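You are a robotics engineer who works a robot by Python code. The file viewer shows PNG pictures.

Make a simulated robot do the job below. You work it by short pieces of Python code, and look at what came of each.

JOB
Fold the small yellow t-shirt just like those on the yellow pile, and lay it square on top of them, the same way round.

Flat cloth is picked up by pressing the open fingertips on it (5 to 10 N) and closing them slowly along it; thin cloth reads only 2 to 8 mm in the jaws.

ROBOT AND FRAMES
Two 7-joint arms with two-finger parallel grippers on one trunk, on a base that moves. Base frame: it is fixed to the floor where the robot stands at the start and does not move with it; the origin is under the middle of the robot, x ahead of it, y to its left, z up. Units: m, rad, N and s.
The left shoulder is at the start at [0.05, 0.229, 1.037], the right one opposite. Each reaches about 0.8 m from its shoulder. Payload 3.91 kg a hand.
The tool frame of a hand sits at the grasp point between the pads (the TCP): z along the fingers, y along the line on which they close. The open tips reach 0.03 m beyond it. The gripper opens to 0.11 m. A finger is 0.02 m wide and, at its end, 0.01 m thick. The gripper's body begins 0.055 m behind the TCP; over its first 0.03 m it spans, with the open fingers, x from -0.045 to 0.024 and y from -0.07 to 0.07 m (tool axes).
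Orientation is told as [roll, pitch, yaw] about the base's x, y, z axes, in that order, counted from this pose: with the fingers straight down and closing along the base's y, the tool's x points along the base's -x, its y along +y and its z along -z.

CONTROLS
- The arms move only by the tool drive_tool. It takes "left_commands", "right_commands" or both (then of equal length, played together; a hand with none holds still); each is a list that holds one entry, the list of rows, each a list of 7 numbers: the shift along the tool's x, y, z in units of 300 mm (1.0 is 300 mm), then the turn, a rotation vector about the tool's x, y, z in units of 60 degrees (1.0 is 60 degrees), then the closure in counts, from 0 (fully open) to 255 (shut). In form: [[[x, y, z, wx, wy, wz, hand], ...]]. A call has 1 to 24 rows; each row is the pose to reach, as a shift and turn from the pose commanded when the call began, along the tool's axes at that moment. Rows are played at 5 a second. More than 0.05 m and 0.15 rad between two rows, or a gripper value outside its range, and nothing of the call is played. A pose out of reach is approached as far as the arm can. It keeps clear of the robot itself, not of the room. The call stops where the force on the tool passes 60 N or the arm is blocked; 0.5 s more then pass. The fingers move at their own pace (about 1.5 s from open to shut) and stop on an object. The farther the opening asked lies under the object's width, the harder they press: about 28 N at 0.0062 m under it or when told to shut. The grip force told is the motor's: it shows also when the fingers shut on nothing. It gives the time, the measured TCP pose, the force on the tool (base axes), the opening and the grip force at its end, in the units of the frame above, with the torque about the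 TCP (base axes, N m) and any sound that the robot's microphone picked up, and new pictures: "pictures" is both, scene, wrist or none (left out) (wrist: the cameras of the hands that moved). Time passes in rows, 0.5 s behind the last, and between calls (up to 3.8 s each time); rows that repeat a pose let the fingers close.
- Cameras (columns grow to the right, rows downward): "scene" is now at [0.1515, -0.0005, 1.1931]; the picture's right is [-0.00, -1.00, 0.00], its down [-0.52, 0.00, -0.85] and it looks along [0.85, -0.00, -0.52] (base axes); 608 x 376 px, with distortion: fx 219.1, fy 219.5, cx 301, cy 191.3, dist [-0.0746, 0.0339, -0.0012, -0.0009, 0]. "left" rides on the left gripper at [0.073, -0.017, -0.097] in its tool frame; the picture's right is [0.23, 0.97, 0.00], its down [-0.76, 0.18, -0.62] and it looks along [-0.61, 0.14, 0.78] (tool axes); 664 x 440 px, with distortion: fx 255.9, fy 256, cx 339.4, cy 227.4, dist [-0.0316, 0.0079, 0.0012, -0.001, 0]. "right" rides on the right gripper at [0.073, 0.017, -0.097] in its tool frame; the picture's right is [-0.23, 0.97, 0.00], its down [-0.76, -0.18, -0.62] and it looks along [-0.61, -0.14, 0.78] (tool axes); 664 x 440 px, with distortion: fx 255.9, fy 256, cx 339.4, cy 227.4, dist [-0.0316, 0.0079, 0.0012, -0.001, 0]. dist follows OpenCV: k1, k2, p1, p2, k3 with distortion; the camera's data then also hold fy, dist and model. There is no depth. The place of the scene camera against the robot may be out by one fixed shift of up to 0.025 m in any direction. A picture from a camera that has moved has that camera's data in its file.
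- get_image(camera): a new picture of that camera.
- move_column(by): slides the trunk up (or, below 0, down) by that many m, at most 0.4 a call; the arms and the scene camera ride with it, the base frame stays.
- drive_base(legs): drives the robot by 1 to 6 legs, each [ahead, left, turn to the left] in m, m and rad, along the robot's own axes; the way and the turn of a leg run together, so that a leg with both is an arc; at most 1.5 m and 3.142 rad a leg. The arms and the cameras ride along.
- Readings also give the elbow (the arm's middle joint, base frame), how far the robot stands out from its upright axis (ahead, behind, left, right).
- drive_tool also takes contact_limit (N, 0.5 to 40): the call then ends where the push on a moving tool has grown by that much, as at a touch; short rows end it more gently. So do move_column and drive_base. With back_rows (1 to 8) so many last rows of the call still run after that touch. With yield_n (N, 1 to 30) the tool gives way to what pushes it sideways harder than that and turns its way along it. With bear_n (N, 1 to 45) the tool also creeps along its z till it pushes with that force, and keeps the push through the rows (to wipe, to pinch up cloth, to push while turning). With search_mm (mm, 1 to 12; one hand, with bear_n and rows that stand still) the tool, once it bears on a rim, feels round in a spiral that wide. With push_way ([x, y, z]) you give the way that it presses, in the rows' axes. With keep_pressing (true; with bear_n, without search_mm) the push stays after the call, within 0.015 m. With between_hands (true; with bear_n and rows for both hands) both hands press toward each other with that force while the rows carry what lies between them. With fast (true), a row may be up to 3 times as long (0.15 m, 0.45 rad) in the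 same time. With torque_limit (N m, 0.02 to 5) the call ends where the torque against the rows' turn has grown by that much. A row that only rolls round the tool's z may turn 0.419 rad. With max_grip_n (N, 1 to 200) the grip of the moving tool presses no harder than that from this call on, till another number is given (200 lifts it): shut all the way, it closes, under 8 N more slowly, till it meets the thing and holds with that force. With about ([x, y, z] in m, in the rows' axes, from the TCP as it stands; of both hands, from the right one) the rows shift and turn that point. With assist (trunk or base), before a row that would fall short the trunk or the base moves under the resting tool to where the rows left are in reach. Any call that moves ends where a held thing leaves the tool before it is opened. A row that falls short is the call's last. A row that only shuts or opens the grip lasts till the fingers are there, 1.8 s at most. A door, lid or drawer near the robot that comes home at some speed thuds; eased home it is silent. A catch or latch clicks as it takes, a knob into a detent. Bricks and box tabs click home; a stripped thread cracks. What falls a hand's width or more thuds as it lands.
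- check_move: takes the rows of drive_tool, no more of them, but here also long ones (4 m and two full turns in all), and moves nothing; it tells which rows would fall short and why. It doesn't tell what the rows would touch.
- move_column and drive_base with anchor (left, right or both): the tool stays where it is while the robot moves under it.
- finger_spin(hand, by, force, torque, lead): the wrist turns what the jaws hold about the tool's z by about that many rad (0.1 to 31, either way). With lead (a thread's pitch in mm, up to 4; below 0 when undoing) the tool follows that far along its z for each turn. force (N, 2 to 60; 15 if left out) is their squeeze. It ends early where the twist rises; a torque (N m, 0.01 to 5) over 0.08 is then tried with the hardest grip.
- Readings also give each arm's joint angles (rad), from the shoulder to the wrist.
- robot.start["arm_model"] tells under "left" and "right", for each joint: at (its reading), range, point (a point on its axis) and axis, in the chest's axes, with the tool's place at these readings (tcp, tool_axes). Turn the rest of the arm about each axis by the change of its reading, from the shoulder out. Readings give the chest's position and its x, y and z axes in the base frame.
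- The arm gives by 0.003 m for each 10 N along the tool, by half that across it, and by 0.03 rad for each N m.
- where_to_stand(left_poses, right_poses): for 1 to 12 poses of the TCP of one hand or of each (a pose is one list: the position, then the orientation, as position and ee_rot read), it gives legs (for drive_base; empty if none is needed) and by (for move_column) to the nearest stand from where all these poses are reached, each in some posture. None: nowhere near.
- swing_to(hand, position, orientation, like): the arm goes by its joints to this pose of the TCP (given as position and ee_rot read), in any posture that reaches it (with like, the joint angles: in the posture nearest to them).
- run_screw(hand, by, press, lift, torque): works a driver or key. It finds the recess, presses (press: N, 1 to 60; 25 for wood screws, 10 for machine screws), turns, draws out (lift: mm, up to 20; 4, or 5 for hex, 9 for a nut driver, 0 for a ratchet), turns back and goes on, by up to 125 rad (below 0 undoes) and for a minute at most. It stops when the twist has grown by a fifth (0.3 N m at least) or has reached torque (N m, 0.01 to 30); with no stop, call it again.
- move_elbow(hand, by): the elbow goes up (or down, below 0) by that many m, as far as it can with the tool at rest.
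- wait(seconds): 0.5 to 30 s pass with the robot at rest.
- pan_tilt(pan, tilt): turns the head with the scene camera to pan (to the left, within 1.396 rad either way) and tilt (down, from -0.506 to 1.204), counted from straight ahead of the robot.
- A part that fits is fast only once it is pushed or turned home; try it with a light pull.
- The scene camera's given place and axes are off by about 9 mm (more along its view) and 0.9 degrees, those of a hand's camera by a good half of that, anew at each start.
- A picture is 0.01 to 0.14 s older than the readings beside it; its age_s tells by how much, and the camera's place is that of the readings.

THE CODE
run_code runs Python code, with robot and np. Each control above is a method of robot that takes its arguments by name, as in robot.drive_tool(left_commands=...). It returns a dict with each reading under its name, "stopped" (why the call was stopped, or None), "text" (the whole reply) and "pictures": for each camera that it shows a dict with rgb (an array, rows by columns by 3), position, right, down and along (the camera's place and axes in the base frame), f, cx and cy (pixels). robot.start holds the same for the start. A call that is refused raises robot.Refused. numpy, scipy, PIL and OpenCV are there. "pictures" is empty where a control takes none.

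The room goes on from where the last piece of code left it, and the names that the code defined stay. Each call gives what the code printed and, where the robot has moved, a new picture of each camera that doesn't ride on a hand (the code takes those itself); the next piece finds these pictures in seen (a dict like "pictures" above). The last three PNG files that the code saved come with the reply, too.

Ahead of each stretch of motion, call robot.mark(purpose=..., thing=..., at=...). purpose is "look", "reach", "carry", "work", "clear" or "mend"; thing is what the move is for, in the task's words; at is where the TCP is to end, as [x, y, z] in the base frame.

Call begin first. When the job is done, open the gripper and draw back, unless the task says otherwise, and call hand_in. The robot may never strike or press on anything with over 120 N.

Request:
begin()

```text
The code runs in /workdir/runs/start0.
clock: 0.0
left_position: [0.4086, 0.2889, 1.0365]
left_ee_rot: [0.0, -0.007, 0.005]
left_contact_force: [0.0, 0.0, 0.0]
left_moment: [0.0, 0.0, 0.0]
left_opening: 0.11
left_grasp_force: 0.1
left_joint angles: [2.463, 0.97, -2.098, 1.806, -1.066, 1.696, -2.4]
left_elbow: [0.1771, 0.4748, 1.1779]
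right_position: [0.3897, -0.1533, 1.0945]
right_ee_rot: [-0.004, -0.001, -0.009]
right_contact_force: [0.0, 0.0, 0.0]
right_moment: [0.0, 0.0, 0.0]
right_opening: 0.11
right_grasp_force: 0.1
right_joint angles: [2.457, 0.63, -1.911, 1.726, -0.857, 1.693, -2.119]
right_elbow: [0.2199, -0.3961, 1.2351]
trunk travel left (down, up): [-0.257, 0.246]
robot x, y, heading: [0.0014, 0.0005, -0.001]
stands out: [0.46, 0.3, 0.55, 0.46]
chest position: [0.0001, -0.0001, 1.0367]
chest axes: [[1.0, 0.0, 0.0], [0.0, 1.0, 0.0], [0.0, 0.0, 1.0]]
head pan, tilt: [-0.003, 0.546]
at 0 s; pictures: scene
```

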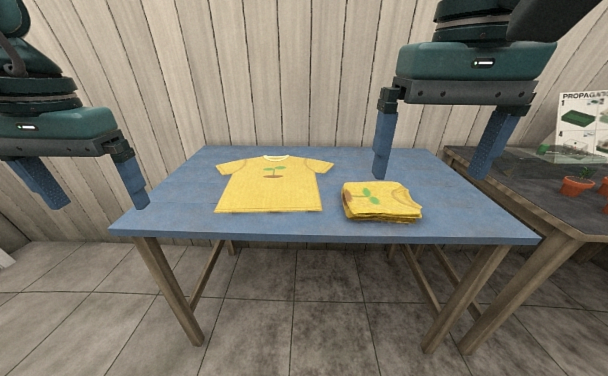

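```python
import numpy as np, cv2
from PIL import Image
print(robot.start.keys())
for k,v in robot.start.items():
    if k not in('pictures','text','arm_model'): print(k,v)
print(robot.start['arm_model'])
ims={}
for c in ['scene','left','right']:
    r=robot.get_image(camera=c)
    p=r['pictures'][c]; ims[c]=p
    print(c,{k:v for k,v in p.items() if k!='rgb'})
s=ims['scene']['rgb']
Image.fromarray(s[130:260,190:450]).resize((1560,780),Image.BICUBIC).save('s.png')
Image.fromarray(ims['left']['rgb']).save('l.png')
Image.fromarray(ims['right']['rgb']).save('r.png')
```

```text
dict_keys(['stopped', 'text', 'clock', 'left_position', 'left_ee_rot', 'left_contact_force', 'left_moment', 'left_opening', 'left_grasp_force', 'left_joint angles', 'left_elbow', 'right_position', 'right_ee_rot', 'right_contact_force', 'right_moment', 'right_opening', 'right_grasp_force', 'right_joint angles', 'right_elbow', 'trunk travel left (down, up)', 'robot x, y, heading', 'stands out', 'chest position', 'chest axes', 'head pan, tilt', 'pictures', 'arm_model'])
stopped None
clock 0.0
left_position [0.4086, 0.2889, 1.0365]
left_ee_rot [0.0, -0.007, 0.005]
left_contact_force [0.0, 0.0, 0.0]
left_moment [0.0, 0.0, 0.0]
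left_opening 0.11
left_grasp_force 0.1
left_joint angles [2.463, 0.97, -2.098, 1.806, -1.066, 1.696, -2.4]
left_elbow [0.1771, 0.4748, 1.1779]
right_position [0.3897, -0.1533, 1.0945]
right_ee_rot [-0.004, -0.001, -0.009]
right_contact_force [0.0, 0.0, 0.0]
right_moment [0.0, 0.0, 0.0]
right_opening 0.11
right_grasp_force 0.1
right_joint angles [2.457, 0.63, -1.911, 1.726, -0.857, 1.693, -2.119]
right_elbow [0.2199, -0.3961, 1.2351]
trunk travel left (down, up) [-0.257, 0.246]
robot x, y, heading [0.0014, 0.0005, -0.001]
stands out [0.46, 0.3, 0.55, 0.46]
chest position [0.0001, -0.0001, 1.0367]
chest axes [[1.0, 0.0, 0.0], [0.0, 1.0, 0.0], [0.0, 0.0, 1.0]]
head pan, tilt [-0.003, 0.546]
{'left': {'at': [2.46318, 0.97093, -2.09858, 1.80572, -1.06552, 1.69646, -2.4], 'range': [[-1.15192, 2.96706], [-0.40143, 2.56563], [-2.56563, 2.56563], [0.03491, 2.51327], [-2.86234, 2.86234], [-2.00713, 2.00713], [-3.00197, 3.00197]], 'point': [[0.05, 0.1646, 0.0], [0.05, 0.229, 0.0], [0.0829, 0.3058, 0.0409], [0.1766, 0.4751, 0.141], [0.2579, 0.4249, 0.1632], [0.4076, 0.289, 0.1898], [0.408, 0.2889, 0.1348]], 'axis': [[0.0, -1.0, 0.0], [-0.7786, 0.0, 0.6275], [-0.3543, -0.8254, -0.4396], [0.4117, 0.2843, -0.8658], [-0.7341, 0.6665, -0.1302], [0.6718, 0.7407, 0.0037], [-0.0061, 0.0005, 1.0]], 'slides': [False, False, False, False, False, False, False], 'tcp': [0.4088, 0.2889, -0.0002], 'tool_axes': [[-1.0, -0.005, -0.0061], [-0.005, 1.0, -0.0006], [0.0061, -0.0005, -1.0]]}, 'right': {'at': [2.45795, 0.63024, -1.91079, 1.72631, -0.85678, 1.69332, -2.11813], 'range': [[-1.15192, 2.96706], [-0.40143, 2.56563], [-2.56563, 2.56563], [0.03491, 2.51327], [-2.86234, 2.86234], [-2.00713, 2.00713], [-3.00197, 3.00197]], 'point': [[0.05, -0.1646, 0.0], [0.05, -0.229, 0.0], [0.0975, -0.2838, 0.0582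], [0.2204, -0.3965, 0.1985], [0.2826, -0.3248, 0.2232], [0.3893, -0.1527, 0.2478], [0.3894, -0.1528, 0.1928]], 'axis': [[0.0, -1.0, 0.0], [0.7752, 0.0, -0.6317], [0.5103, -0.5894, 0.6263], [-0.6067, 0.2694, 0.7479], [0.5231, 0.8437, 0.1205], [-0.8497, 0.5273, -0.0035], [0.0021, -0.0033, -1.0]], 'slides': [False, False, False, False, False, False, False], 'tcp': [0.3897, -0.1533, 0.0578], 'tool_axes': [[-1.0, 0.0081, -0.0021], [0.0081, 1.0, -0.0033], [0.0021, -0.0033, -1.0]]}}
scene {'position': array([ 1.5150e-01, -5.0000e-04,  1.1931e+00]), 'right': array([-0.0043, -1.    ,  0.    ]), 'down': array([-0.5191,  0.0022, -0.8547]), 'along': array([ 0.8547, -0.0037, -0.5191]), 'f': 219.1, 'cx': 301.0, 'cy': 191.3, 'fy': 219.5, 'dist': array([-0.0746,  0.0339, -0.0012, -0.0009,  0.    ]), 'model': 'radial', 'age_s': 0.037}
left {'position': array([0.3342, 0.2724, 1.1328]), 'right': array([-0.2328,  0.9725, -0.0014]), 'down': array([0.7572, 0.1821, 0.6274]), 'along': array([ 0.6104,  0.1451, -0.7787]), 'f': 255.9, 'cx': 339.4, 'cy': 227.4, 'fy': 256.0, 'dist': array([-0.0316,  0.0079,  0.0012, -0.001 ,  0.    ]), 'model': 'radial', 'age_s': 0.03}
right {'position': array([ 0.3169, -0.1345,  1.1913]), 'right': array([ 0.2342,  0.9722, -0.0025]), 'down': array([ 0.7595, -0.1814,  0.6248]), 'along': array([ 0.6069, -0.1482, -0.7808]), 'f': 255.9, 'cx': 339.4, 'cy': 227.4, 'fy': 256.0, 'dist': array([-0.0316,  0.0079,  0.0012, -0.001 ,  0.    ]), 'model': 'radial', 'age_s': 0.014}
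at 0 s; pictures: s.png, l.png, r.png
```

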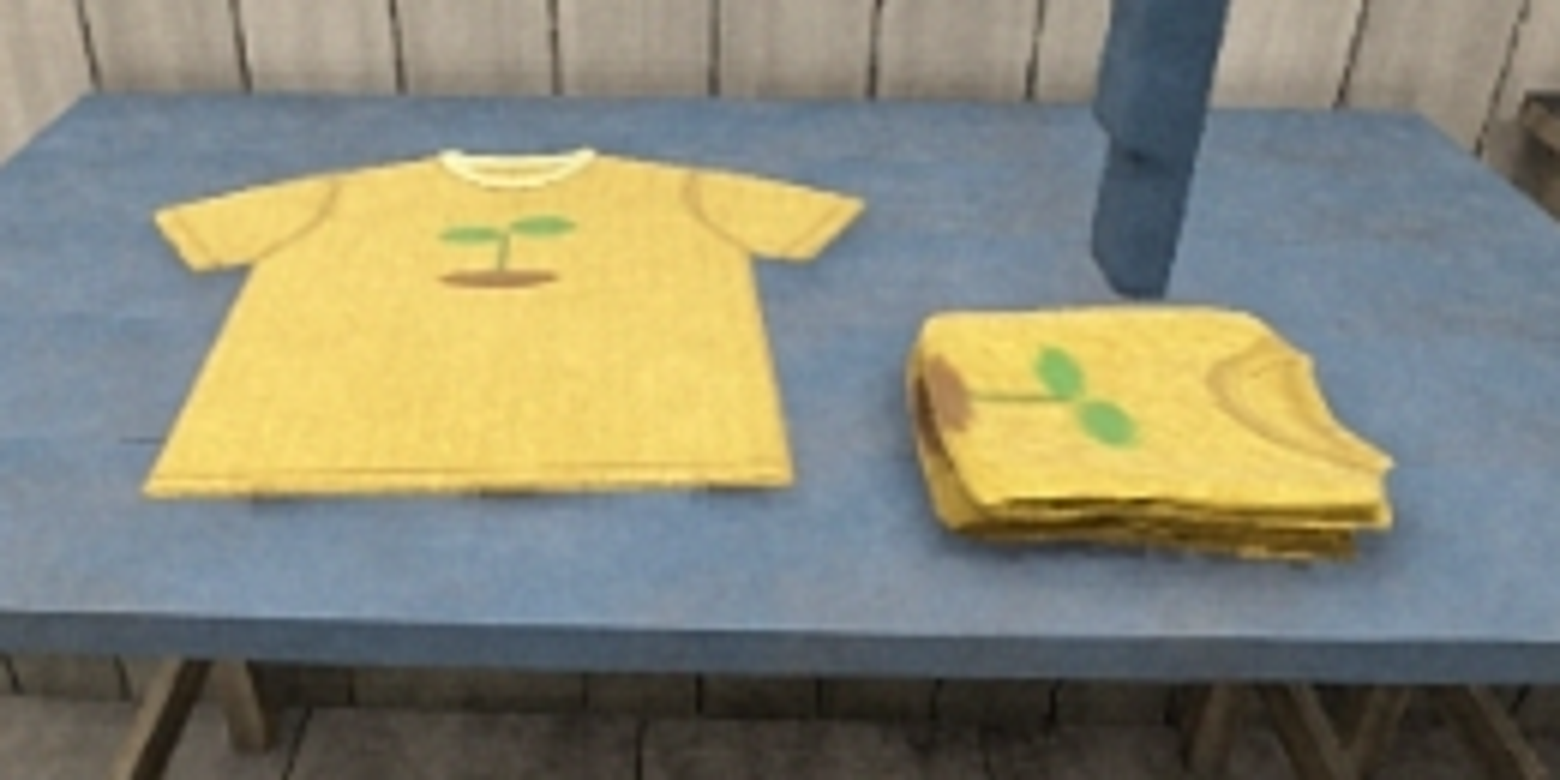

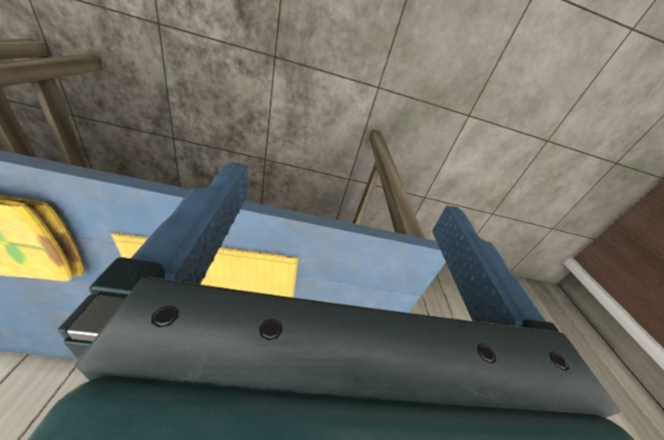

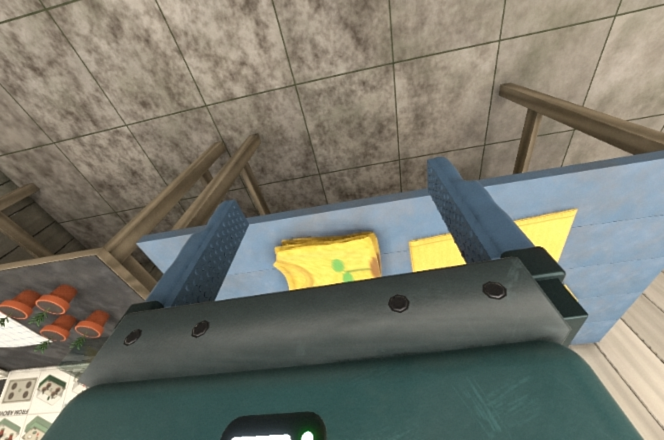

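```python
def ray(p,u,v):
    K=np.array([[p['f'],0,p['cx']],[0,p.get('fy',p['f']),p['cy']],[0,0,1.]])
    x=cv2.undistortPointsIter(np.array([[[u,v]]],float),K,np.array(p['dist'],float),None,None,(3,50,1e-8))[0,0]
    d=x[0]*np.array(p['right'])+x[1]*np.array(p['down'])+np.array(p['along'])
    return np.array(p['position'],float),d/np.linalg.norm(d)
def onz(p,u,v,z):
    o,d=ray(p,u,v); return o+d*(z-o[2])/d[2]
def tri(obs):
    A=np.zeros((3,3));b=np.zeros(3);rs=[]
    for p,u,v in obs:
        o,d=ray(p,u,v);M=np.eye(3)-np.outer(d,d);A+=M;b+=M@o;rs.append((o,M))
    X=np.linalg.solve(A,b);return X,[round(float(np.linalg.norm(M@(X-o))),4) for o,M in rs]
def proj(p,X):
    X=np.atleast_2d(X)-np.array(p['position'])
    c=np.stack([X@np.array(p['right']),X@np.array(p['down']),X@np.array(p['along'])],1)
    x=c[:,0]/c[:,2];y=c[:,1]/c[:,2];k1,k2,p1,p2,k3=p['dist'];r2=x*x+y*y
    f=1+k1*r2+k2*r2**2+k3*r2**3
    xd=x*f+2*p1*x*y+p2*(r2+2*x*x);yd=y*f+p1*(r2+2*y*y)+2*p2*x*y
    uv=np.stack([p['f']*xd+p['cx'],p.get('fy',p['f'])*yd+p['cy']],1)
    uv[c[:,2]<=0]=-1e4
    return uv
def ortho(p,z,x0,x1,y0,y1,res=0.001,grid=0.05):
    xs=np.arange(x1,x0,-res);ys=np.arange(y1,y0,-res)
    X,Y=np.meshgrid(xs,ys,indexing='ij')
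    uv=proj(p,np.stack([X.ravel(),Y.ravel(),np.full(X.size,z)],1)).astype(np.float32)
    im=cv2.remap(p['rgb'],uv[:,0].reshape(X.shape),uv[:,1].reshape(X.shape),cv2.INTER_CUBIC)
    im=np.ascontiguousarray(im)
    if grid:
        ov=im.copy()
        for x in np.arange(np.ceil(x0/grid)*grid,x1,grid):
            r=int(round((x1-x)/res));cv2.line(ov,(0,r),(im.shape[1],r),(255,255,255),1);cv2.putText(im,'%.2f'%x,(2,r-2),0,0.4,(255,0,0),1);cv2.putText(ov,'%.2f'%x,(2,r-2),0,0.4,(255,0,0),1)
        for y in np.arange(np.ceil(y0/grid)*grid,y1,grid):
            c=int(round((y1-y)/res));cv2.line(ov,(c,0),(c,im.shape[0]),(255,255,255),1);cv2.putText(im,'%.2f'%y,(c+2,12),0,0.4,(255,0,0),1);cv2.putText(ov,'%.2f'%y,(c+2,12),0,0.4,(255,0,0),1)
        im=cv2.addWeighted(ov,0.3,im,0.7,0)
    return im
def crop(p,u0,v0,u1,v1,k,name):
    Image.fromarray(p['rgb'][v0:v1,u0:u1]).resize(((u1-u0)*k,(v1-v0)*k),Image.BICUBIC).save(name)
S,L,R=ims['scene'],ims['left'],ims['right']
print(tri([(S,214,212),(L,298,257),(R,577,209)]))
print(tri([(S,322,210.5),(L,111,233),(R,409,240)]))
print(tri([(S,108,229),(L,445,242)]))
print(tri([(S,543,238),(R,137,241)]))
crop(L,0,170,320,320,5,'l.png');crop(R,250,190,600,310,4,'r.png')
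```

```text
(array([0.71769909, 0.2770483 , 0.76596926]), [0.0052, 0.0008, 0.0045])
(array([ 0.72206192, -0.07178901,  0.77200405]), [0.0019, 0.0054, 0.0072])
(array([0.57273069, 0.50686293, 0.81938408]), [0.0038, 0.0038])
(array([ 0.55443214, -0.62822791,  0.80351   ]), [0.0046, 0.0046])
at 0 s; pictures: l.png, r.png
```

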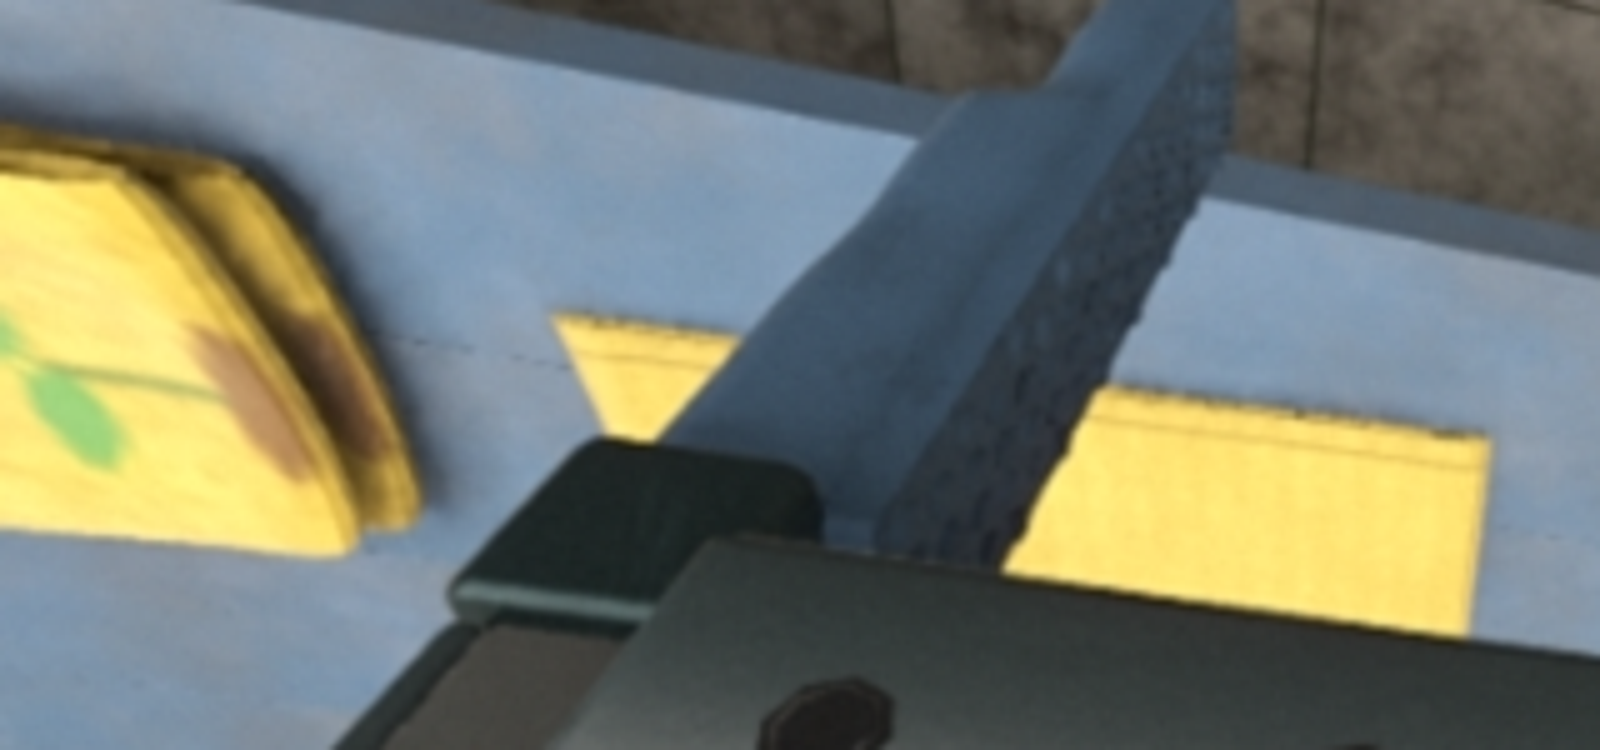

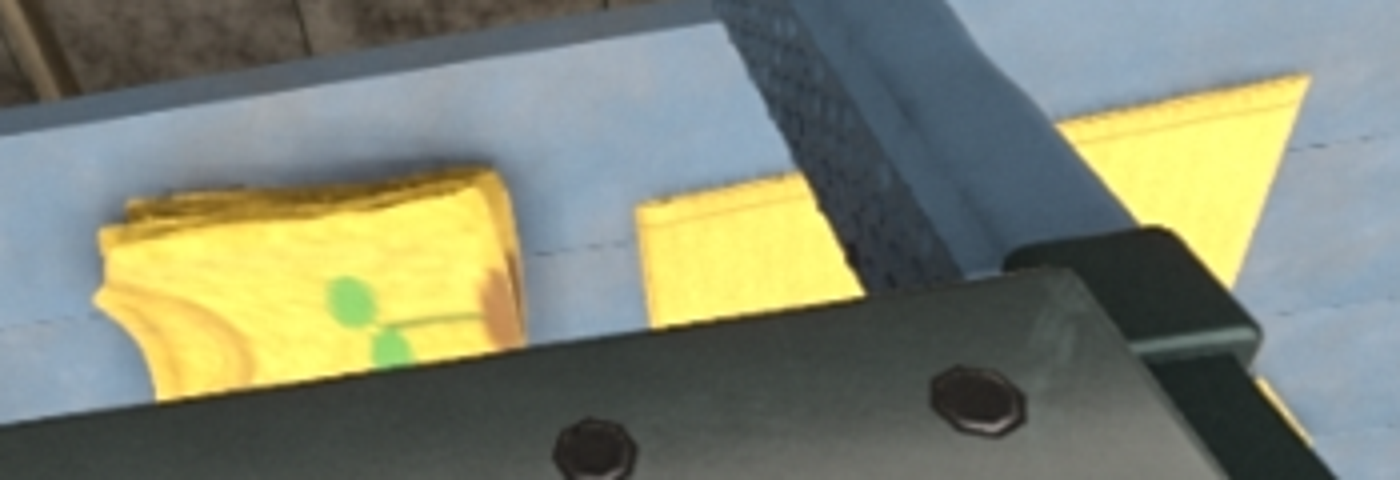

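```python
acc=[robot.get_image(camera='scene')['pictures']['scene'] for i in range(8)]
S2=dict(acc[0]);S2['rgb']=np.mean([a['rgb'] for a in acc],0).astype(np.uint8)
Image.fromarray(ortho(S2,0.77,0.55,1.4,-0.7,0.65)).save('o.png')
crop(S2,330,170,434,232,14,'p.png')
crop(S2,205,145,345,220,10,'s.png')
```

```text
at 0 s; pictures: o.png, p.png, s.png
```

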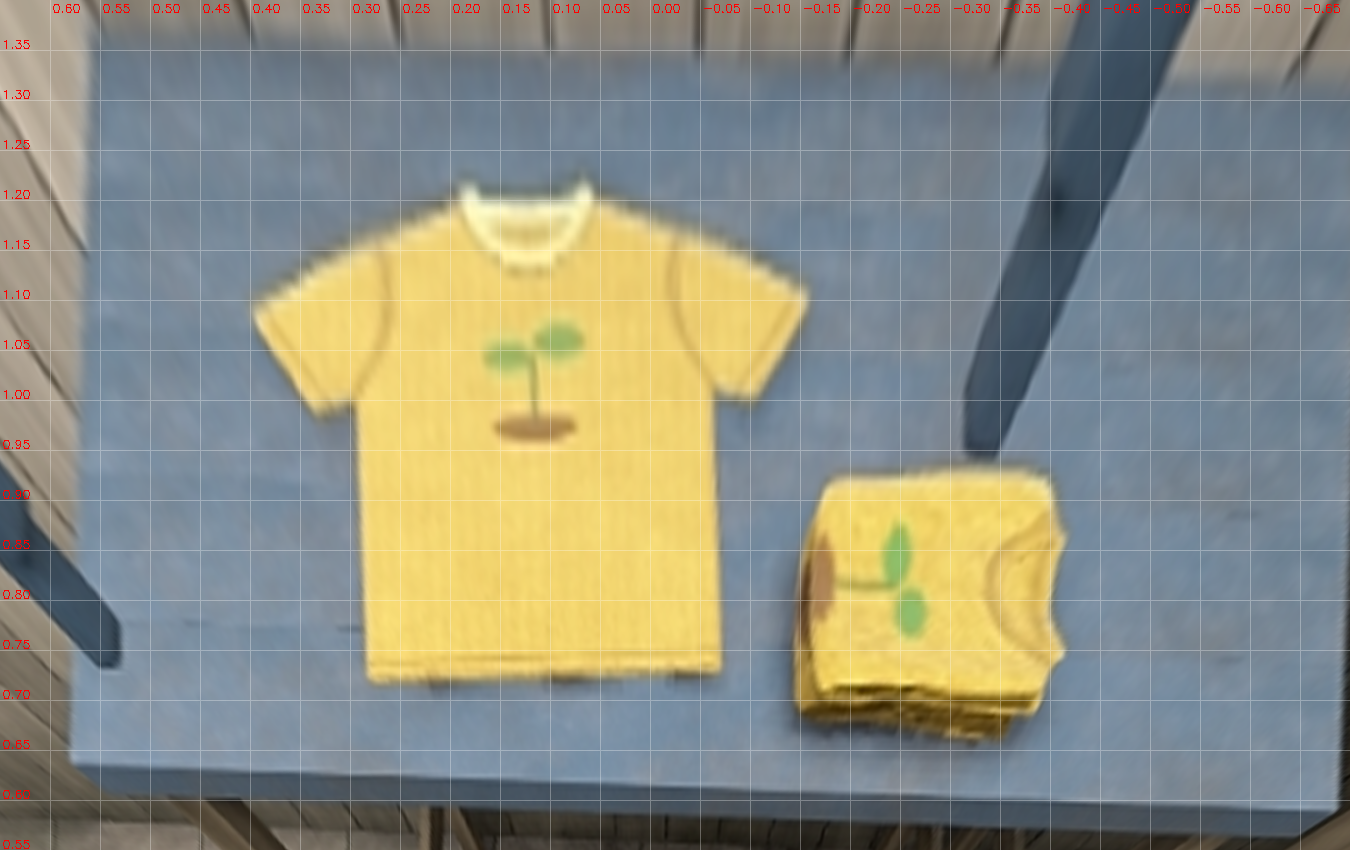

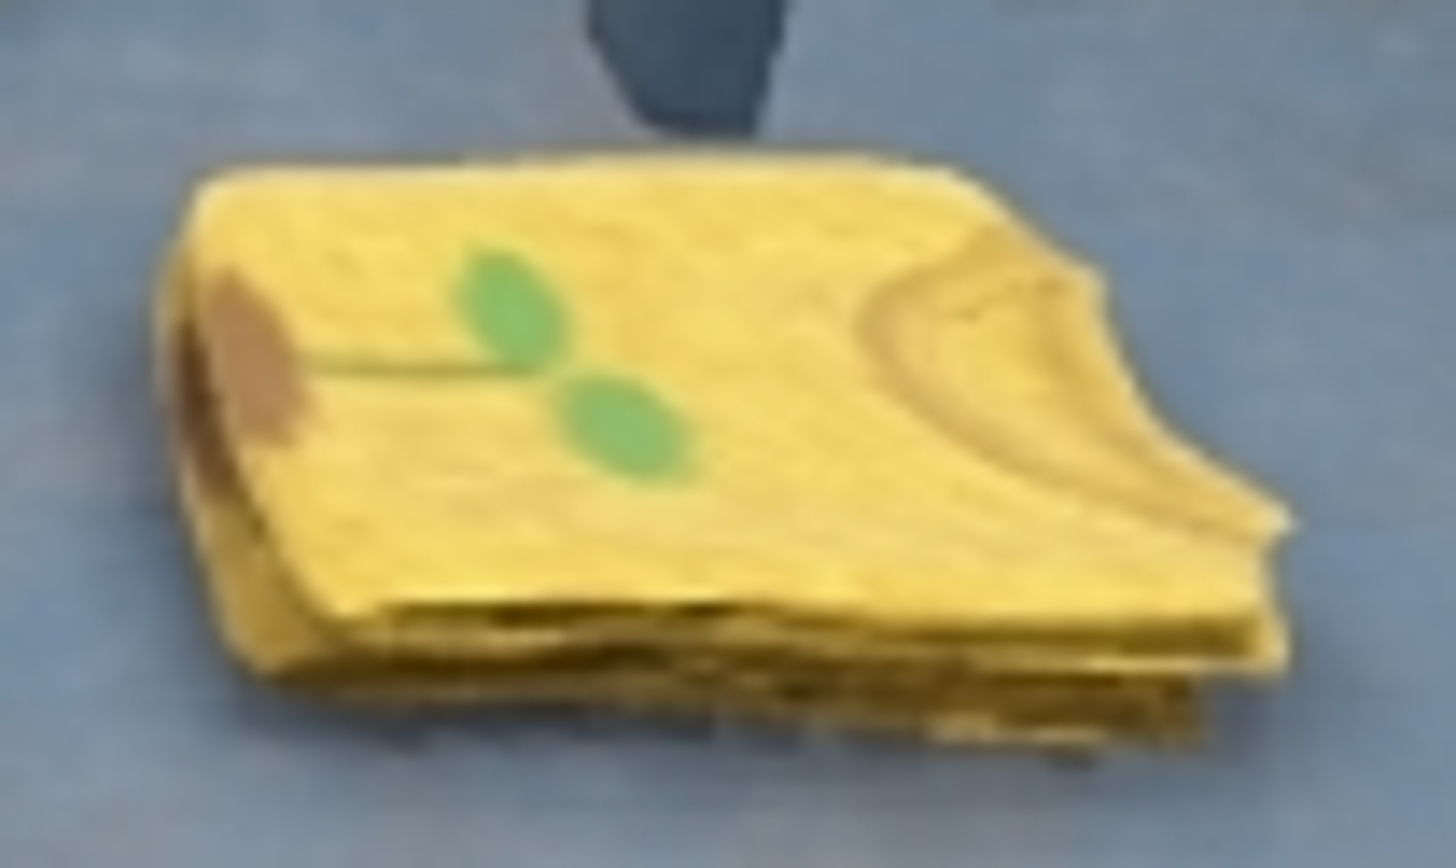

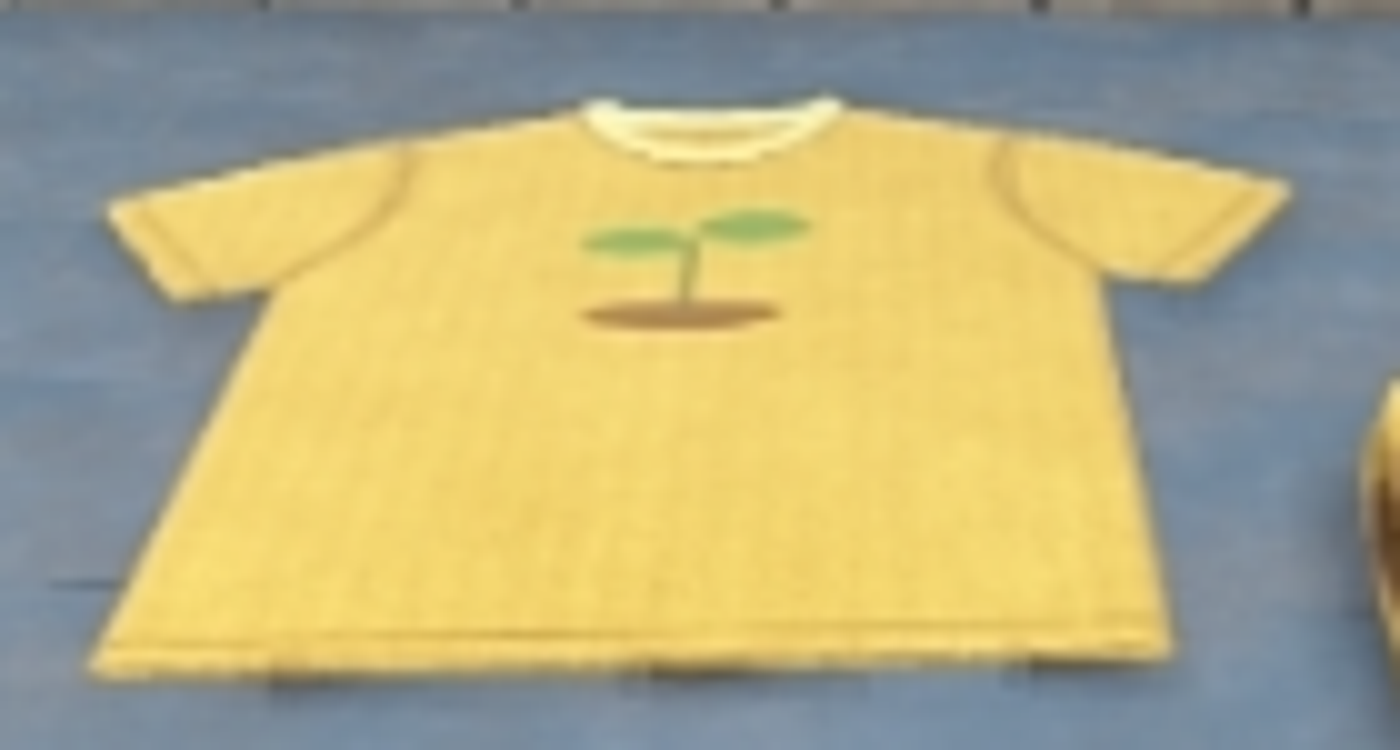

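```python
robot.mark(purpose="look",thing="room between robot and table",at=[0.41,0.29,1.04])
r=robot.pan_tilt(pan=0,tilt=1.1)
print(r['text'])
p=r['pictures']['scene']; S3=p
print({k:v for k,v in p.items() if k!='rgb'})
Image.fromarray(p['rgb']).resize((1216,752),Image.BICUBIC).save('s.png')
for pose in ([1.17,0.22,0.80,0,0,0],[1.17,0.22,0.80,0,-0.4,0],[1.08,0.35,0.80,0,0,0]):
    try: print(robot.where_to_stand(left_poses=[pose],right_poses=[[0.74,0.21,0.80,0,0,0]])['text'])
    except Exception as e: print(e)
```

```text
clock: 1.4
left_position: [0.4086, 0.2889, 1.0365]
left_ee_rot: [0.0, -0.007, 0.005]
left_contact_force: [-0.1, 0.0, 0.0]
left_moment: [0.0, -0.01, 0.0]
left_opening: 0.11
left_grasp_force: 0.1
left_joint angles: [2.463, 0.97, -2.098, 1.806, -1.066, 1.696, -2.4]
left_elbow: [0.1771, 0.4748, 1.1779]
right_position: [0.3897, -0.1533, 1.0945]
right_ee_rot: [-0.004, -0.001, -0.009]
right_contact_force: [-0.1, -0.2, -0.1]
right_moment: [0.02, -0.02, 0.0]
right_opening: 0.11
right_grasp_force: 0.1
right_joint angles: [2.457, 0.63, -1.911, 1.726, -0.857, 1.693, -2.119]
right_elbow: [0.2199, -0.3961, 1.2351]
trunk travel left (down, up): [-0.257, 0.246]
robot x, y, heading: [0.0014, 0.0005, -0.001]
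stands out: [0.46, 0.3, 0.55, 0.46]
chest position: [0.0001, -0.0001, 1.0367]
chest axes: [[1.0, 0.0, 0.0], [0.0, 1.0, 0.0], [0.0, 0.0, 1.0]]
head pan, tilt: [-0.002, 1.1]
{'position': array([ 1.0970e-01, -1.0000e-04,  1.1356e+00]), 'right': array([-0.0011, -1.    ,  0.    ]), 'down': array([-0.8909,  0.0009, -0.4541]), 'along': array([ 4.541e-01, -5.000e-04, -8.909e-01]), 'f': 219.1, 'cx': 301.0, 'cy': 191.3, 'fy': 219.5, 'dist': array([-0.0746,  0.0339, -0.0012, -0.0009,  0.    ]), 'model': 'radial', 'age_s': 0.043}
legs: [[0.9, 0.825, 0.0], [0.0, 0.0, -1.571]]
by: 0.0
legs: [[0.9, 0.825, 0.0], [0.0, 0.0, -1.571]]
by: 0.0
legs: [[0.375, 0.225, 0.0], [0.0, 0.0, -0.524]]
by: 0.0
at 1 s; pictures: scene, s.png
```

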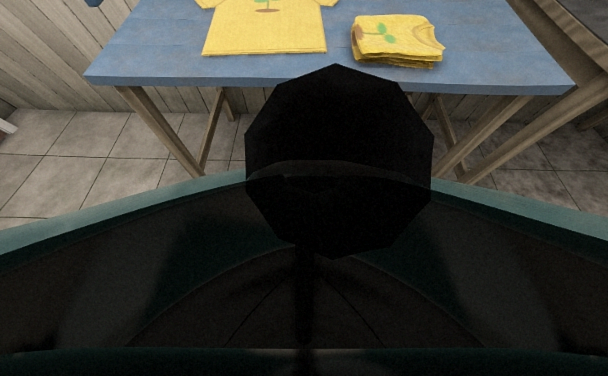

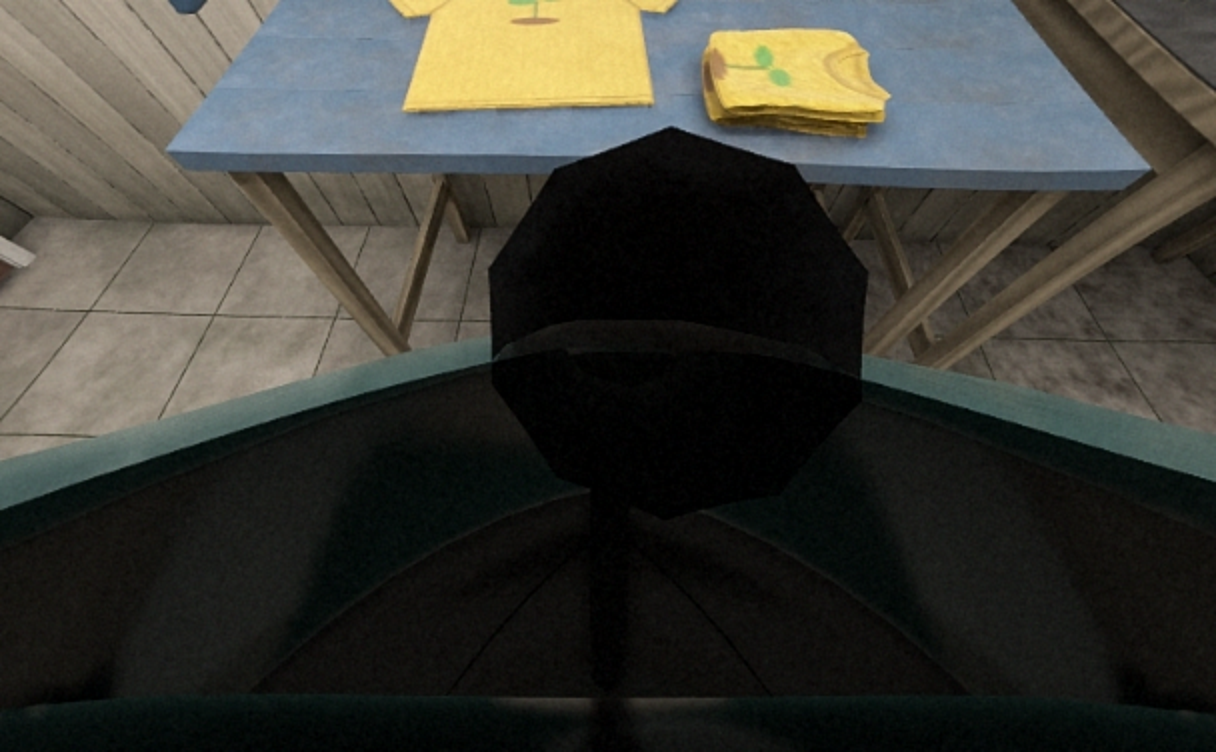

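```python
for x in (0.9,0.95,1.0,1.04,1.08,1.12,1.16,1.2):
  for pit in (0,-0.5):
    try: 
        r=robot.where_to_stand(left_poses=[[x,0.22,0.80,0,pit,0]])
        print(x,pit,r['text'].replace('\n',' '))
    except Exception as e: print(e)
for x in (0.95,1.0,1.04,1.08,1.12):
    r=robot.where_to_stand(left_poses=[[x,0.3,0.80,0,0,0]],right_poses=[[x,-0.15,0.80,0,0,0]])
    print('both',x,r['text'].replace('\n',' '))
```

```text
0.9 0 legs: [[0.375, 0.0, 0.0]] by: 0.0
0.9 -0.5 legs: [[0.3, 0.0, 0.0]] by: 0.0
0.95 0 legs: [[0.45, 0.0, 0.0]] by: 0.0
0.95 -0.5 legs: [[0.375, 0.0, 0.0]] by: 0.0
1.0 0 legs: [[0.45, 0.0, 0.0]] by: 0.0
1.0 -0.5 legs: [[0.375, 0.0, 0.0]] by: 0.0
1.04 0 legs: [[0.375, 0.0, 0.0], [0.0, 0.0, -1.047]] by: 0.0
1.04 -0.5 legs: [[0.45, 0.0, 0.0]] by: 0.0
1.08 0 legs: [[0.375, 0.075, 0.0], [0.0, 0.0, -1.047]] by: 0.0
1.08 -0.5 legs: [[0.45, 0.0, 0.0]] by: 0.0
1.12 0 legs: [[0.375, 0.15, 0.0], [0.0, 0.0, -1.047]] by: 0.0
1.12 -0.5 legs: [[0.375, 0.075, 0.0], [0.0, 0.0, -0.524]] by: 0.0
1.16 0 legs: [[0.375, 0.15, 0.0], [0.0, 0.0, -1.047]] by: 0.0
1.16 -0.5 legs: [[0.375, 0.075, 0.0], [0.0, 0.0, -1.047]] by: 0.0
1.2 0 legs: [[0.9, 0.825, 0.0], [0.0, 0.0, -1.571]] by: 0.0
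1.2 -0.5 legs: [[0.375, 0.15, 0.0], [0.0, 0.0, -1.047]] by: 0.0
both 0.95 legs: [[0.45, 0.0, 0.0]] by: 0.0
both 1.0 legs: [[0.45, 0.075, 0.0]] by: 0.0
both 1.04 legs: [[0.45, 0.075, 0.0]] by: 0.0
both 1.08 legs: None by: None
both 1.12 legs: None by: None
at 1 s; pictures: scene
```

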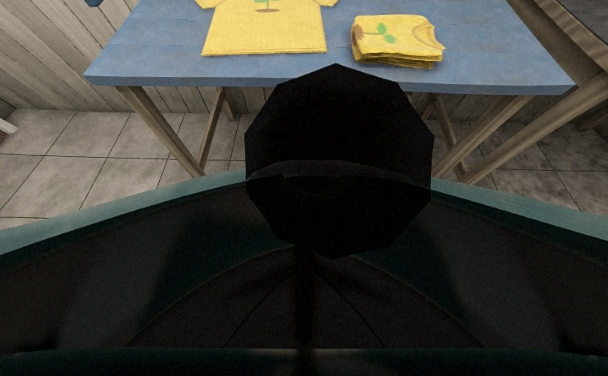

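```python
from scipy.spatial.transform import Rotation as Rot, Slerp
from scipy.optimize import least_squares
AM=robot.start['arm_model']
R0=np.diag([-1.,1.,-1.])
def rpy2R(e): return Rot.from_euler('xyz',e).as_matrix()@R0
def R2rpy(Rm): return Rot.from_matrix(Rm@R0.T).as_euler('xyz')
def Rz(a): return Rot.from_rotvec([0,0,a]).as_matrix()
def Ry(a): return Rot.from_rotvec([0,a,0]).as_matrix()
def Rx(a): return Rot.from_rotvec([a,0,0]).as_matrix()
def fk(h,q):
    m=AM[h];Rr=np.eye(3);t=np.zeros(3);pts=[]
    for i in range(7):
        a=np.array(m['axis'][i]);a/=np.linalg.norm(a);p=np.array(m['point'][i])
        pts.append(Rr@p+t)
        Ri=cv2.Rodrigues(a*(q[i]-m['at'][i]))[0]
        t=Rr@(p-Ri@p)+t;Rr=Rr@Ri
    return Rr@np.array(m['tcp'])+t,Rr@np.array(m['tool_axes']).T,pts
def ik(h,P,Rm,base,q0):
    # base=(x,y,yaw,chest z)
    B=Rz(base[2]);Pl=B.T@(np.array(P)-np.array([base[0],base[1],base[3]]));Rl=B.T@Rm
    rg=np.array(AM[h]['range']);q0=np.clip(q0,rg[:,0]+0.051,rg[:,1]-0.051)
    def f(q):
        p,Rr,_=fk(h,q)
        return np.r_[(p-Pl)*10,cv2.Rodrigues(Rl.T@Rr)[0].ravel()*2,(q-q0)*0.02]
    s=least_squares(f,q0,bounds=(rg[:,0]+0.05,rg[:,1]-0.05),max_nfev=60)
    e=f(s.x);pts=fk(h,s.x)[2]
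    return s.x,np.linalg.norm(e[:3])/10,np.linalg.norm(e[3:6])/2,B@pts[3]+np.array([base[0],base[1],base[3]])
def follow(h,way,q,n=5):
    for (P0,Ra,b0),(P1,Rb,b1) in zip(way[:-1],way[1:]):
        sl=Slerp([0,1],Rot.from_matrix([Ra,Rb]));worst=0
        for s in np.linspace(0,1,n+1)[1:]:
            q,ep,er,el=ik(h,np.array(P0)*(1-s)+np.array(P1)*s,sl(s).as_matrix(),np.array(b0)*(1-s)+np.array(b1)*s,q);worst=max(worst,ep+er*0.1)
        print(h,np.round(P1,2),'err %.4f worst %.4f'%(ep,worst),np.round(q,2),'elbow',np.round(el,2))
    return q
b0=(0,0,0,1.037);b1=(0.375,0.02,-0.87,1.037);b2=(0.375,0.02,-0.87,1.2);b3=(0.38,0.15,0,1.2)
wl=[([0.4086,0.2889,1.0365],R0,b0),([1.165,0.025,0.80],Ry(-0.2)@R0,b1),([1.1,0.05,1.2],Ry(-0.4)@Rz(0.2)@R0,b2),([1.0,0.38,1.2],Ry(-0.6)@Rz(1.57)@R0,b3),([1.07,0.38,1.15],Ry(-0.8)@Rz(1.57)@R0,b3),([0.68,0.38,0.81],Ry(-0.4)@Rz(1.57)@R0,b3)]
wr=[([0.3897,-0.1533,1.0945],R0,b0),([0.6,-0.1,1.0],Rz(-1.57)@R0,(0.2,0,-0.4,1.037)),([0.745,0.01,0.80],Rz(-3.14)@R0,b1),([0.745,-0.1,1.2],Rz(-2.9)@R0,b2),([1.0,-0.04,1.2],Ry(-0.6)@Rz(-1.57)@R0,b3),([1.07,-0.04,1.15],Ry(-0.8)@Rz(-1.57)@R0,b3),([0.68,-0.04,0.81],Ry(-0.4)@Rz(-1.57)@R0,b3)]
follow('left',wl,np.array(AM['left']['at']));follow('right',wr,np.array(AM['right']['at']))
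print(robot.where_to_stand(left_poses=[[1.165,0.025,0.80,0,-0.2,0]],right_poses=[[0.745,0.01,0.80,0,0,3.14]])['text'])
```

```text
left [1.16 0.02 0.8 ] err 0.0000 worst 0.0000 [ 1.85  1.09 -2.29  0.98 -1.33  1.11 -2.44] elbow [0.89 0.19 1.07]
left [1.1  0.05 1.2 ] err 0.0000 worst 0.0000 [ 2.52  1.31 -2.17  1.45 -1.72  1.67 -2.05] elbow [0.85 0.27 1.27]
left [1.   0.38 1.2 ] err 0.0000 worst 0.0000 [ 2.16  0.66 -1.98  1.42 -1.52  1.16 -0.82] elbow [0.65 0.55 1.34]
left [1.07 0.38 1.15] err 0.0000 worst 0.0000 [ 2.    0.59 -2.03  1.3  -1.74  0.86 -0.72] elbow [0.68 0.54 1.3 ]
left [0.68 0.38 0.81] err 0.0009 worst 0.0020 [ 1.11  1.09 -2.03  2.33 -2.81  1.15  0.08] elbow [0.57 0.65 1.12]
right [ 0.6 -0.1  1. ] err 0.0000 worst 0.0000 [ 2.38 -0.05 -2.08  1.43 -0.65  1.3  -0.85] elbow [ 0.37 -0.29  1.25]
right [0.74 0.01 0.8 ] err 0.0466 worst 0.0685 [ 1.32 -0.35 -1.57  1.5  -1.82  1.42  0.97] elbow [ 0.51 -0.3   0.97]
right [ 0.74 -0.1   1.2 ] err 0.0069 worst 0.0560 [ 2.17 -0.35 -1.57  1.11 -0.98  1.6   0.37] elbow [ 0.48 -0.26  1.36]
right [ 1.   -0.04  1.2 ] err 0.0000 worst 0.0000 [ 2.1   0.59 -1.89  1.41 -1.57  1.21 -0.74] elbow [ 0.67 -0.23  1.33]
right [ 1.07 -0.04  1.15] err 0.0000 worst 0.0000 [ 1.96  0.52 -1.95  1.29 -1.81  0.92 -0.65] elbow [ 0.69 -0.22  1.3 ]
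right [ 0.68 -0.04  0.81] err 0.0000 worst 0.0000 [ 1.34  0.83 -2.3   2.32 -2.8   1.2   0.36] elbow [ 0.64 -0.3   1.14]
legs: None
by: None
at 1 s; pictures: scene
```

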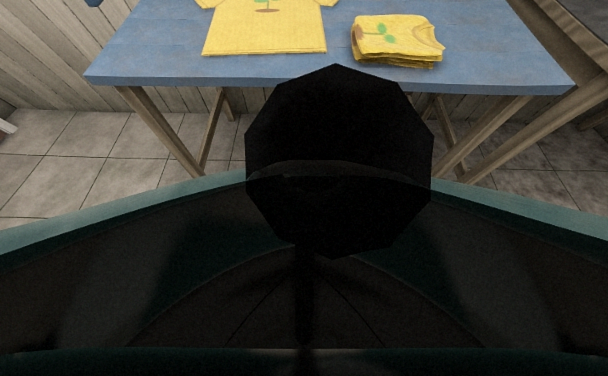

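```python
import itertools
for xl,pit in [(1.165,-0.3),(1.165,-0.5),(1.165,-0.7),(1.14,-0.3),(1.14,-0.5),(1.12,-0.3),(1.12,-0.5),(1.10,0),(1.10,-0.5)]:
    print(xl,pit,robot.where_to_stand(left_poses=[[xl,0.025,0.80,0,pit,0]],right_poses=[[0.745,0.01,0.80,0,0,3.14]])['text'].replace('\n',' '),'|',
      robot.where_to_stand(left_poses=[[xl,0.025,0.80,0,pit,0]],right_poses=[[0.745,0.01,0.80,0,-0.3,0]])['text'].replace('\n',' '))
ql=np.array([1.85,1.09,-2.29,0.98,-1.33,1.11,-2.44]);qr=np.array([1.6,0,-1.8,1.5,-1.5,1.3,0.5])
for bx,by,ya in itertools.product([0.38,0.41],[-0.05,0.03,0.11],[-0.35,-0.52,-0.7]):
    b=(bx,by,ya,1.02);out=[]
    for pit in (0.1,0.2,0.3,0.4,0.5,0.6,0.7):
        q,ep,er,el=ik('left',[1.16,0.025,0.80],Ry(-pit)@R0,b,ql)
        if ep<0.001 and q[3]>0.45: break
    q2,ep2,er2,el2=ik('right',[0.745,0.01,0.80],Rz(3.14)@R0,b,qr)
    print(b,'tilt',pit,round(ep,4),np.round(q[3],2),np.round(el,2),'| R',round(ep2,4),np.round(q2,2),np.round(el2,2))
```

```text
1.165 -0.3 legs: None by: None | legs: [[0.375, 0.15, 0.0], [0.0, 0.0, -1.047]] by: 0.0
1.165 -0.5 legs: [[0.45, -0.15, 0.0]] by: 0.0 | legs: [[0.375, 0.15, 0.0], [0.0, 0.0, -1.047]] by: 0.0
1.165 -0.7 legs: [[0.45, -0.15, 0.0]] by: 0.0 | legs: [[0.375, 0.15, 0.0], [0.0, 0.0, -1.047]] by: -0.1
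1.14 -0.3 legs: [[0.375, 0.0, 0.0], [0.0, 0.0, -0.524]] by: 0.0 | legs: [[0.375, 0.15, 0.0], [0.0, 0.0, -1.047]] by: 0.0
1.14 -0.5 legs: [[0.45, -0.15, 0.0]] by: 0.0 | legs: [[0.375, 0.15, 0.0], [0.0, 0.0, -1.047]] by: -0.1
1.12 -0.3 legs: [[0.45, -0.15, 0.0]] by: 0.0 | legs: [[0.375, 0.15, 0.0], [0.0, 0.0, -1.047]] by: 0.0
1.12 -0.5 legs: [[0.45, -0.15, 0.0]] by: 0.0 | legs: [[0.375, 0.15, 0.0], [0.0, 0.0, -1.047]] by: 0.0
1.1 0 legs: None by: None | legs: [[0.375, 0.15, 0.0], [0.0, 0.0, -1.047]] by: 0.0
1.1 -0.5 legs: [[0.45, -0.15, 0.0]] by: 0.0 | legs: [[0.375, 0.0, 0.0], [0.0, 0.0, -0.524]] by: 0.0
(0.38, -0.05, -0.35, 1.02) tilt 0.4 0.0 0.59 [0.82 0.14 1.03] | R 0.0 [ 1.68 -0.32 -1.76  1.39 -1.43  1.37  1.34] [ 0.66 -0.27  1.05]
(0.38, -0.05, -0.52, 1.02) tilt 0.2 0.0 0.6 [0.85 0.13 1.04] | R 0.0207 [ 1.44 -0.35 -1.57  1.42 -1.7   1.5   1.25] [ 0.62 -0.3   0.98]
(0.38, -0.05, -0.7, 1.02) tilt 0.1 0.0 0.77 [0.87 0.14 1.05] | R 0.0503 [ 1.4  -0.35 -1.57  1.52 -1.75  1.39  1.17] [ 0.57 -0.34  0.97]
(0.38, 0.03, -0.35, 1.02) tilt 0.5 0.0001 0.5 [0.81 0.17 1.02] | R 0.0 [ 1.7  -0.07 -1.79  1.61 -1.45  1.34  1.31] [ 0.65 -0.27  1.06]
(0.38, 0.03, -0.52, 1.02) tilt 0.3 0.0 0.59 [0.85 0.17 1.04] | R 0.0 [ 1.68 -0.26 -1.76  1.46 -1.44  1.37  1.18] [ 0.61 -0.25  1.05]
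(0.38, 0.03, -0.7, 1.02) tilt 0.1 0.0 0.6 [0.88 0.16 1.04] | R 0.0132 [ 1.45 -0.35 -1.57  1.41 -1.7   1.53  1.06] [ 0.57 -0.26  0.99]
(0.38, 0.11, -0.35, 1.02) tilt 0.7 0.0001 0.36 [0.79 0.19 1.  ] | R 0.0 [ 1.71  0.16 -1.81  1.76 -1.47  1.33  1.22] [ 0.63 -0.26  1.06]
(0.38, 0.11, -0.52, 1.02) tilt 0.5 0.0 0.61 [0.84 0.2  1.04] | R 0.0 [ 1.69 -0.03 -1.78  1.6  -1.45  1.35  1.09] [ 0.59 -0.24  1.05]
(0.38, 0.11, -0.7, 1.02) tilt 0.2 0.0001 0.48 [0.87 0.18 1.03] | R 0.0 [ 1.67 -0.24 -1.76  1.43 -1.45  1.38  0.95] [ 0.56 -0.22  1.05]
(0.41, -0.05, -0.35, 1.02) tilt 0.2 0.0001 0.51 [0.85 0.13 1.03] | R 0.0 [ 1.69 -0.3  -1.76  1.52 -1.44  1.35  1.44] [ 0.69 -0.28  1.05]
(0.41, -0.05, -0.52, 1.02) tilt 0.1 0.0 0.74 [0.88 0.15 1.05] | R 0.0153 [ 1.43 -0.35 -1.57  1.5  -1.71  1.54  1.33] [ 0.65 -0.3   0.98]
(0.41, -0.05, -0.7, 1.02) tilt 0.1 0.0 1.03 [0.89 0.18 1.06] | R 0.0433 [ 1.38 -0.35 -1.57  1.59 -1.76  1.43  1.23] [ 0.6  -0.34  0.97]
(0.41, 0.03, -0.35, 1.02) tilt 0.4 0.0 0.68 [0.84 0.19 1.04] | R 0.0 [ 1.71 -0.05 -1.78  1.74 -1.47  1.33  1.41] [ 0.68 -0.28  1.06]
(0.41, 0.03, -0.52, 1.02) tilt 0.1 0.0001 0.48 [0.87 0.16 1.03] | R 0.0 [ 1.69 -0.22 -1.76  1.6  -1.45  1.35  1.28] [ 0.64 -0.26  1.05]
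(0.41, 0.03, -0.7, 1.02) tilt 0.1 0.0 0.91 [0.9  0.2  1.06] | R 0.0051 [ 1.44 -0.35 -1.57  1.49 -1.7   1.58  1.14] [ 0.6  -0.26  0.98]
(0.41, 0.11, -0.35, 1.02) tilt 0.6 0.0 0.62 [0.83 0.21 1.03] | R 0.0 [ 1.72  0.2  -1.81  1.89 -1.49  1.32  1.31] [ 0.65 -0.27  1.06]
(0.41, 0.11, -0.52, 1.02) tilt 0.3 0.0 0.56 [0.87 0.2  1.04] | R 0.0 [ 1.7   0.01 -1.79  1.74 -1.47  1.34  1.18] [ 0.61 -0.25  1.06]
(0.41, 0.11, -0.7, 1.02) tilt 0.1 0.0 0.64 [0.9  0.2  1.04] | R 0.0 [ 1.68 -0.18 -1.76  1.58 -1.46  1.36  1.04] [ 0.58 -0.23  1.05]
at 1 s; pictures: scene
```

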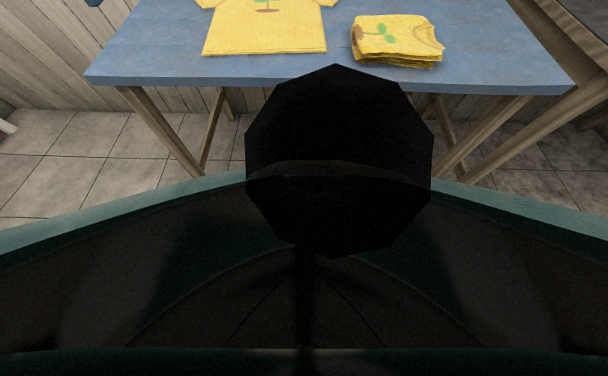

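```python
robot.mark(purpose="reach",thing="small yellow t-shirt",at=[0.79,0.43,1.04])
robot.pan_tilt(pan=0,tilt=0.72)
r=robot.drive_base(legs=[[0.385,0.14,0]])
print(r['text'])
def snap(c,n=4):
    a=[robot.get_image(camera=c)['pictures'][c] for i in range(n)]
    p=dict(a[-1]);p['rgb']=np.mean([x['rgb'] for x in a],0).round().astype(np.uint8);return p
def big(p,name,k=2): Image.fromarray(p['rgb']).resize((p['rgb'].shape[1]*k,p['rgb'].shape[0]*k),Image.BICUBIC).save(name)
S4,L4,R4=snap('scene'),snap('left'),snap('right')
big(S4,'s.png');big(L4,'l.png');big(R4,'r.png')
```

```text
clock: 5.3
left_position: [0.7991, 0.4278, 1.0368]
left_ee_rot: [0.0, -0.007, 0.002]
left_contact_force: [-0.2, 0.2, 0.1]
left_moment: [-0.02, -0.04, 0.0]
left_opening: 0.11
left_grasp_force: 0.2
left_joint angles: [2.463, 0.97, -2.098, 1.806, -1.065, 1.696, -2.4]
left_elbow: [0.568, 0.6151, 1.1779]
right_position: [0.7788, -0.0143, 1.095]
right_ee_rot: [-0.004, -0.001, -0.01]
right_contact_force: [0.1, 0.1, -0.3]
right_moment: [-0.02, 0.02, 0.01]
right_opening: 0.11
right_grasp_force: 0.1
right_joint angles: [2.457, 0.63, -1.911, 1.726, -0.857, 1.693, -2.119]
right_elbow: [0.6091, -0.2568, 1.235]
trunk travel left (down, up): [-0.257, 0.246]
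robot x, y, heading: [0.3914, 0.1411, -0.006]
stands out: [0.46, 0.3, 0.55, 0.46]
chest position: [0.3896, 0.1404, 1.037]
chest axes: [[1.0, -0.0031, 0.0004], [0.0031, 1.0, 0.0001], [-0.0004, -0.0001, 1.0]]
head pan, tilt: [-0.002, 0.719]
at 5 s; pictures: scene, s.png, l.png, r.png
```

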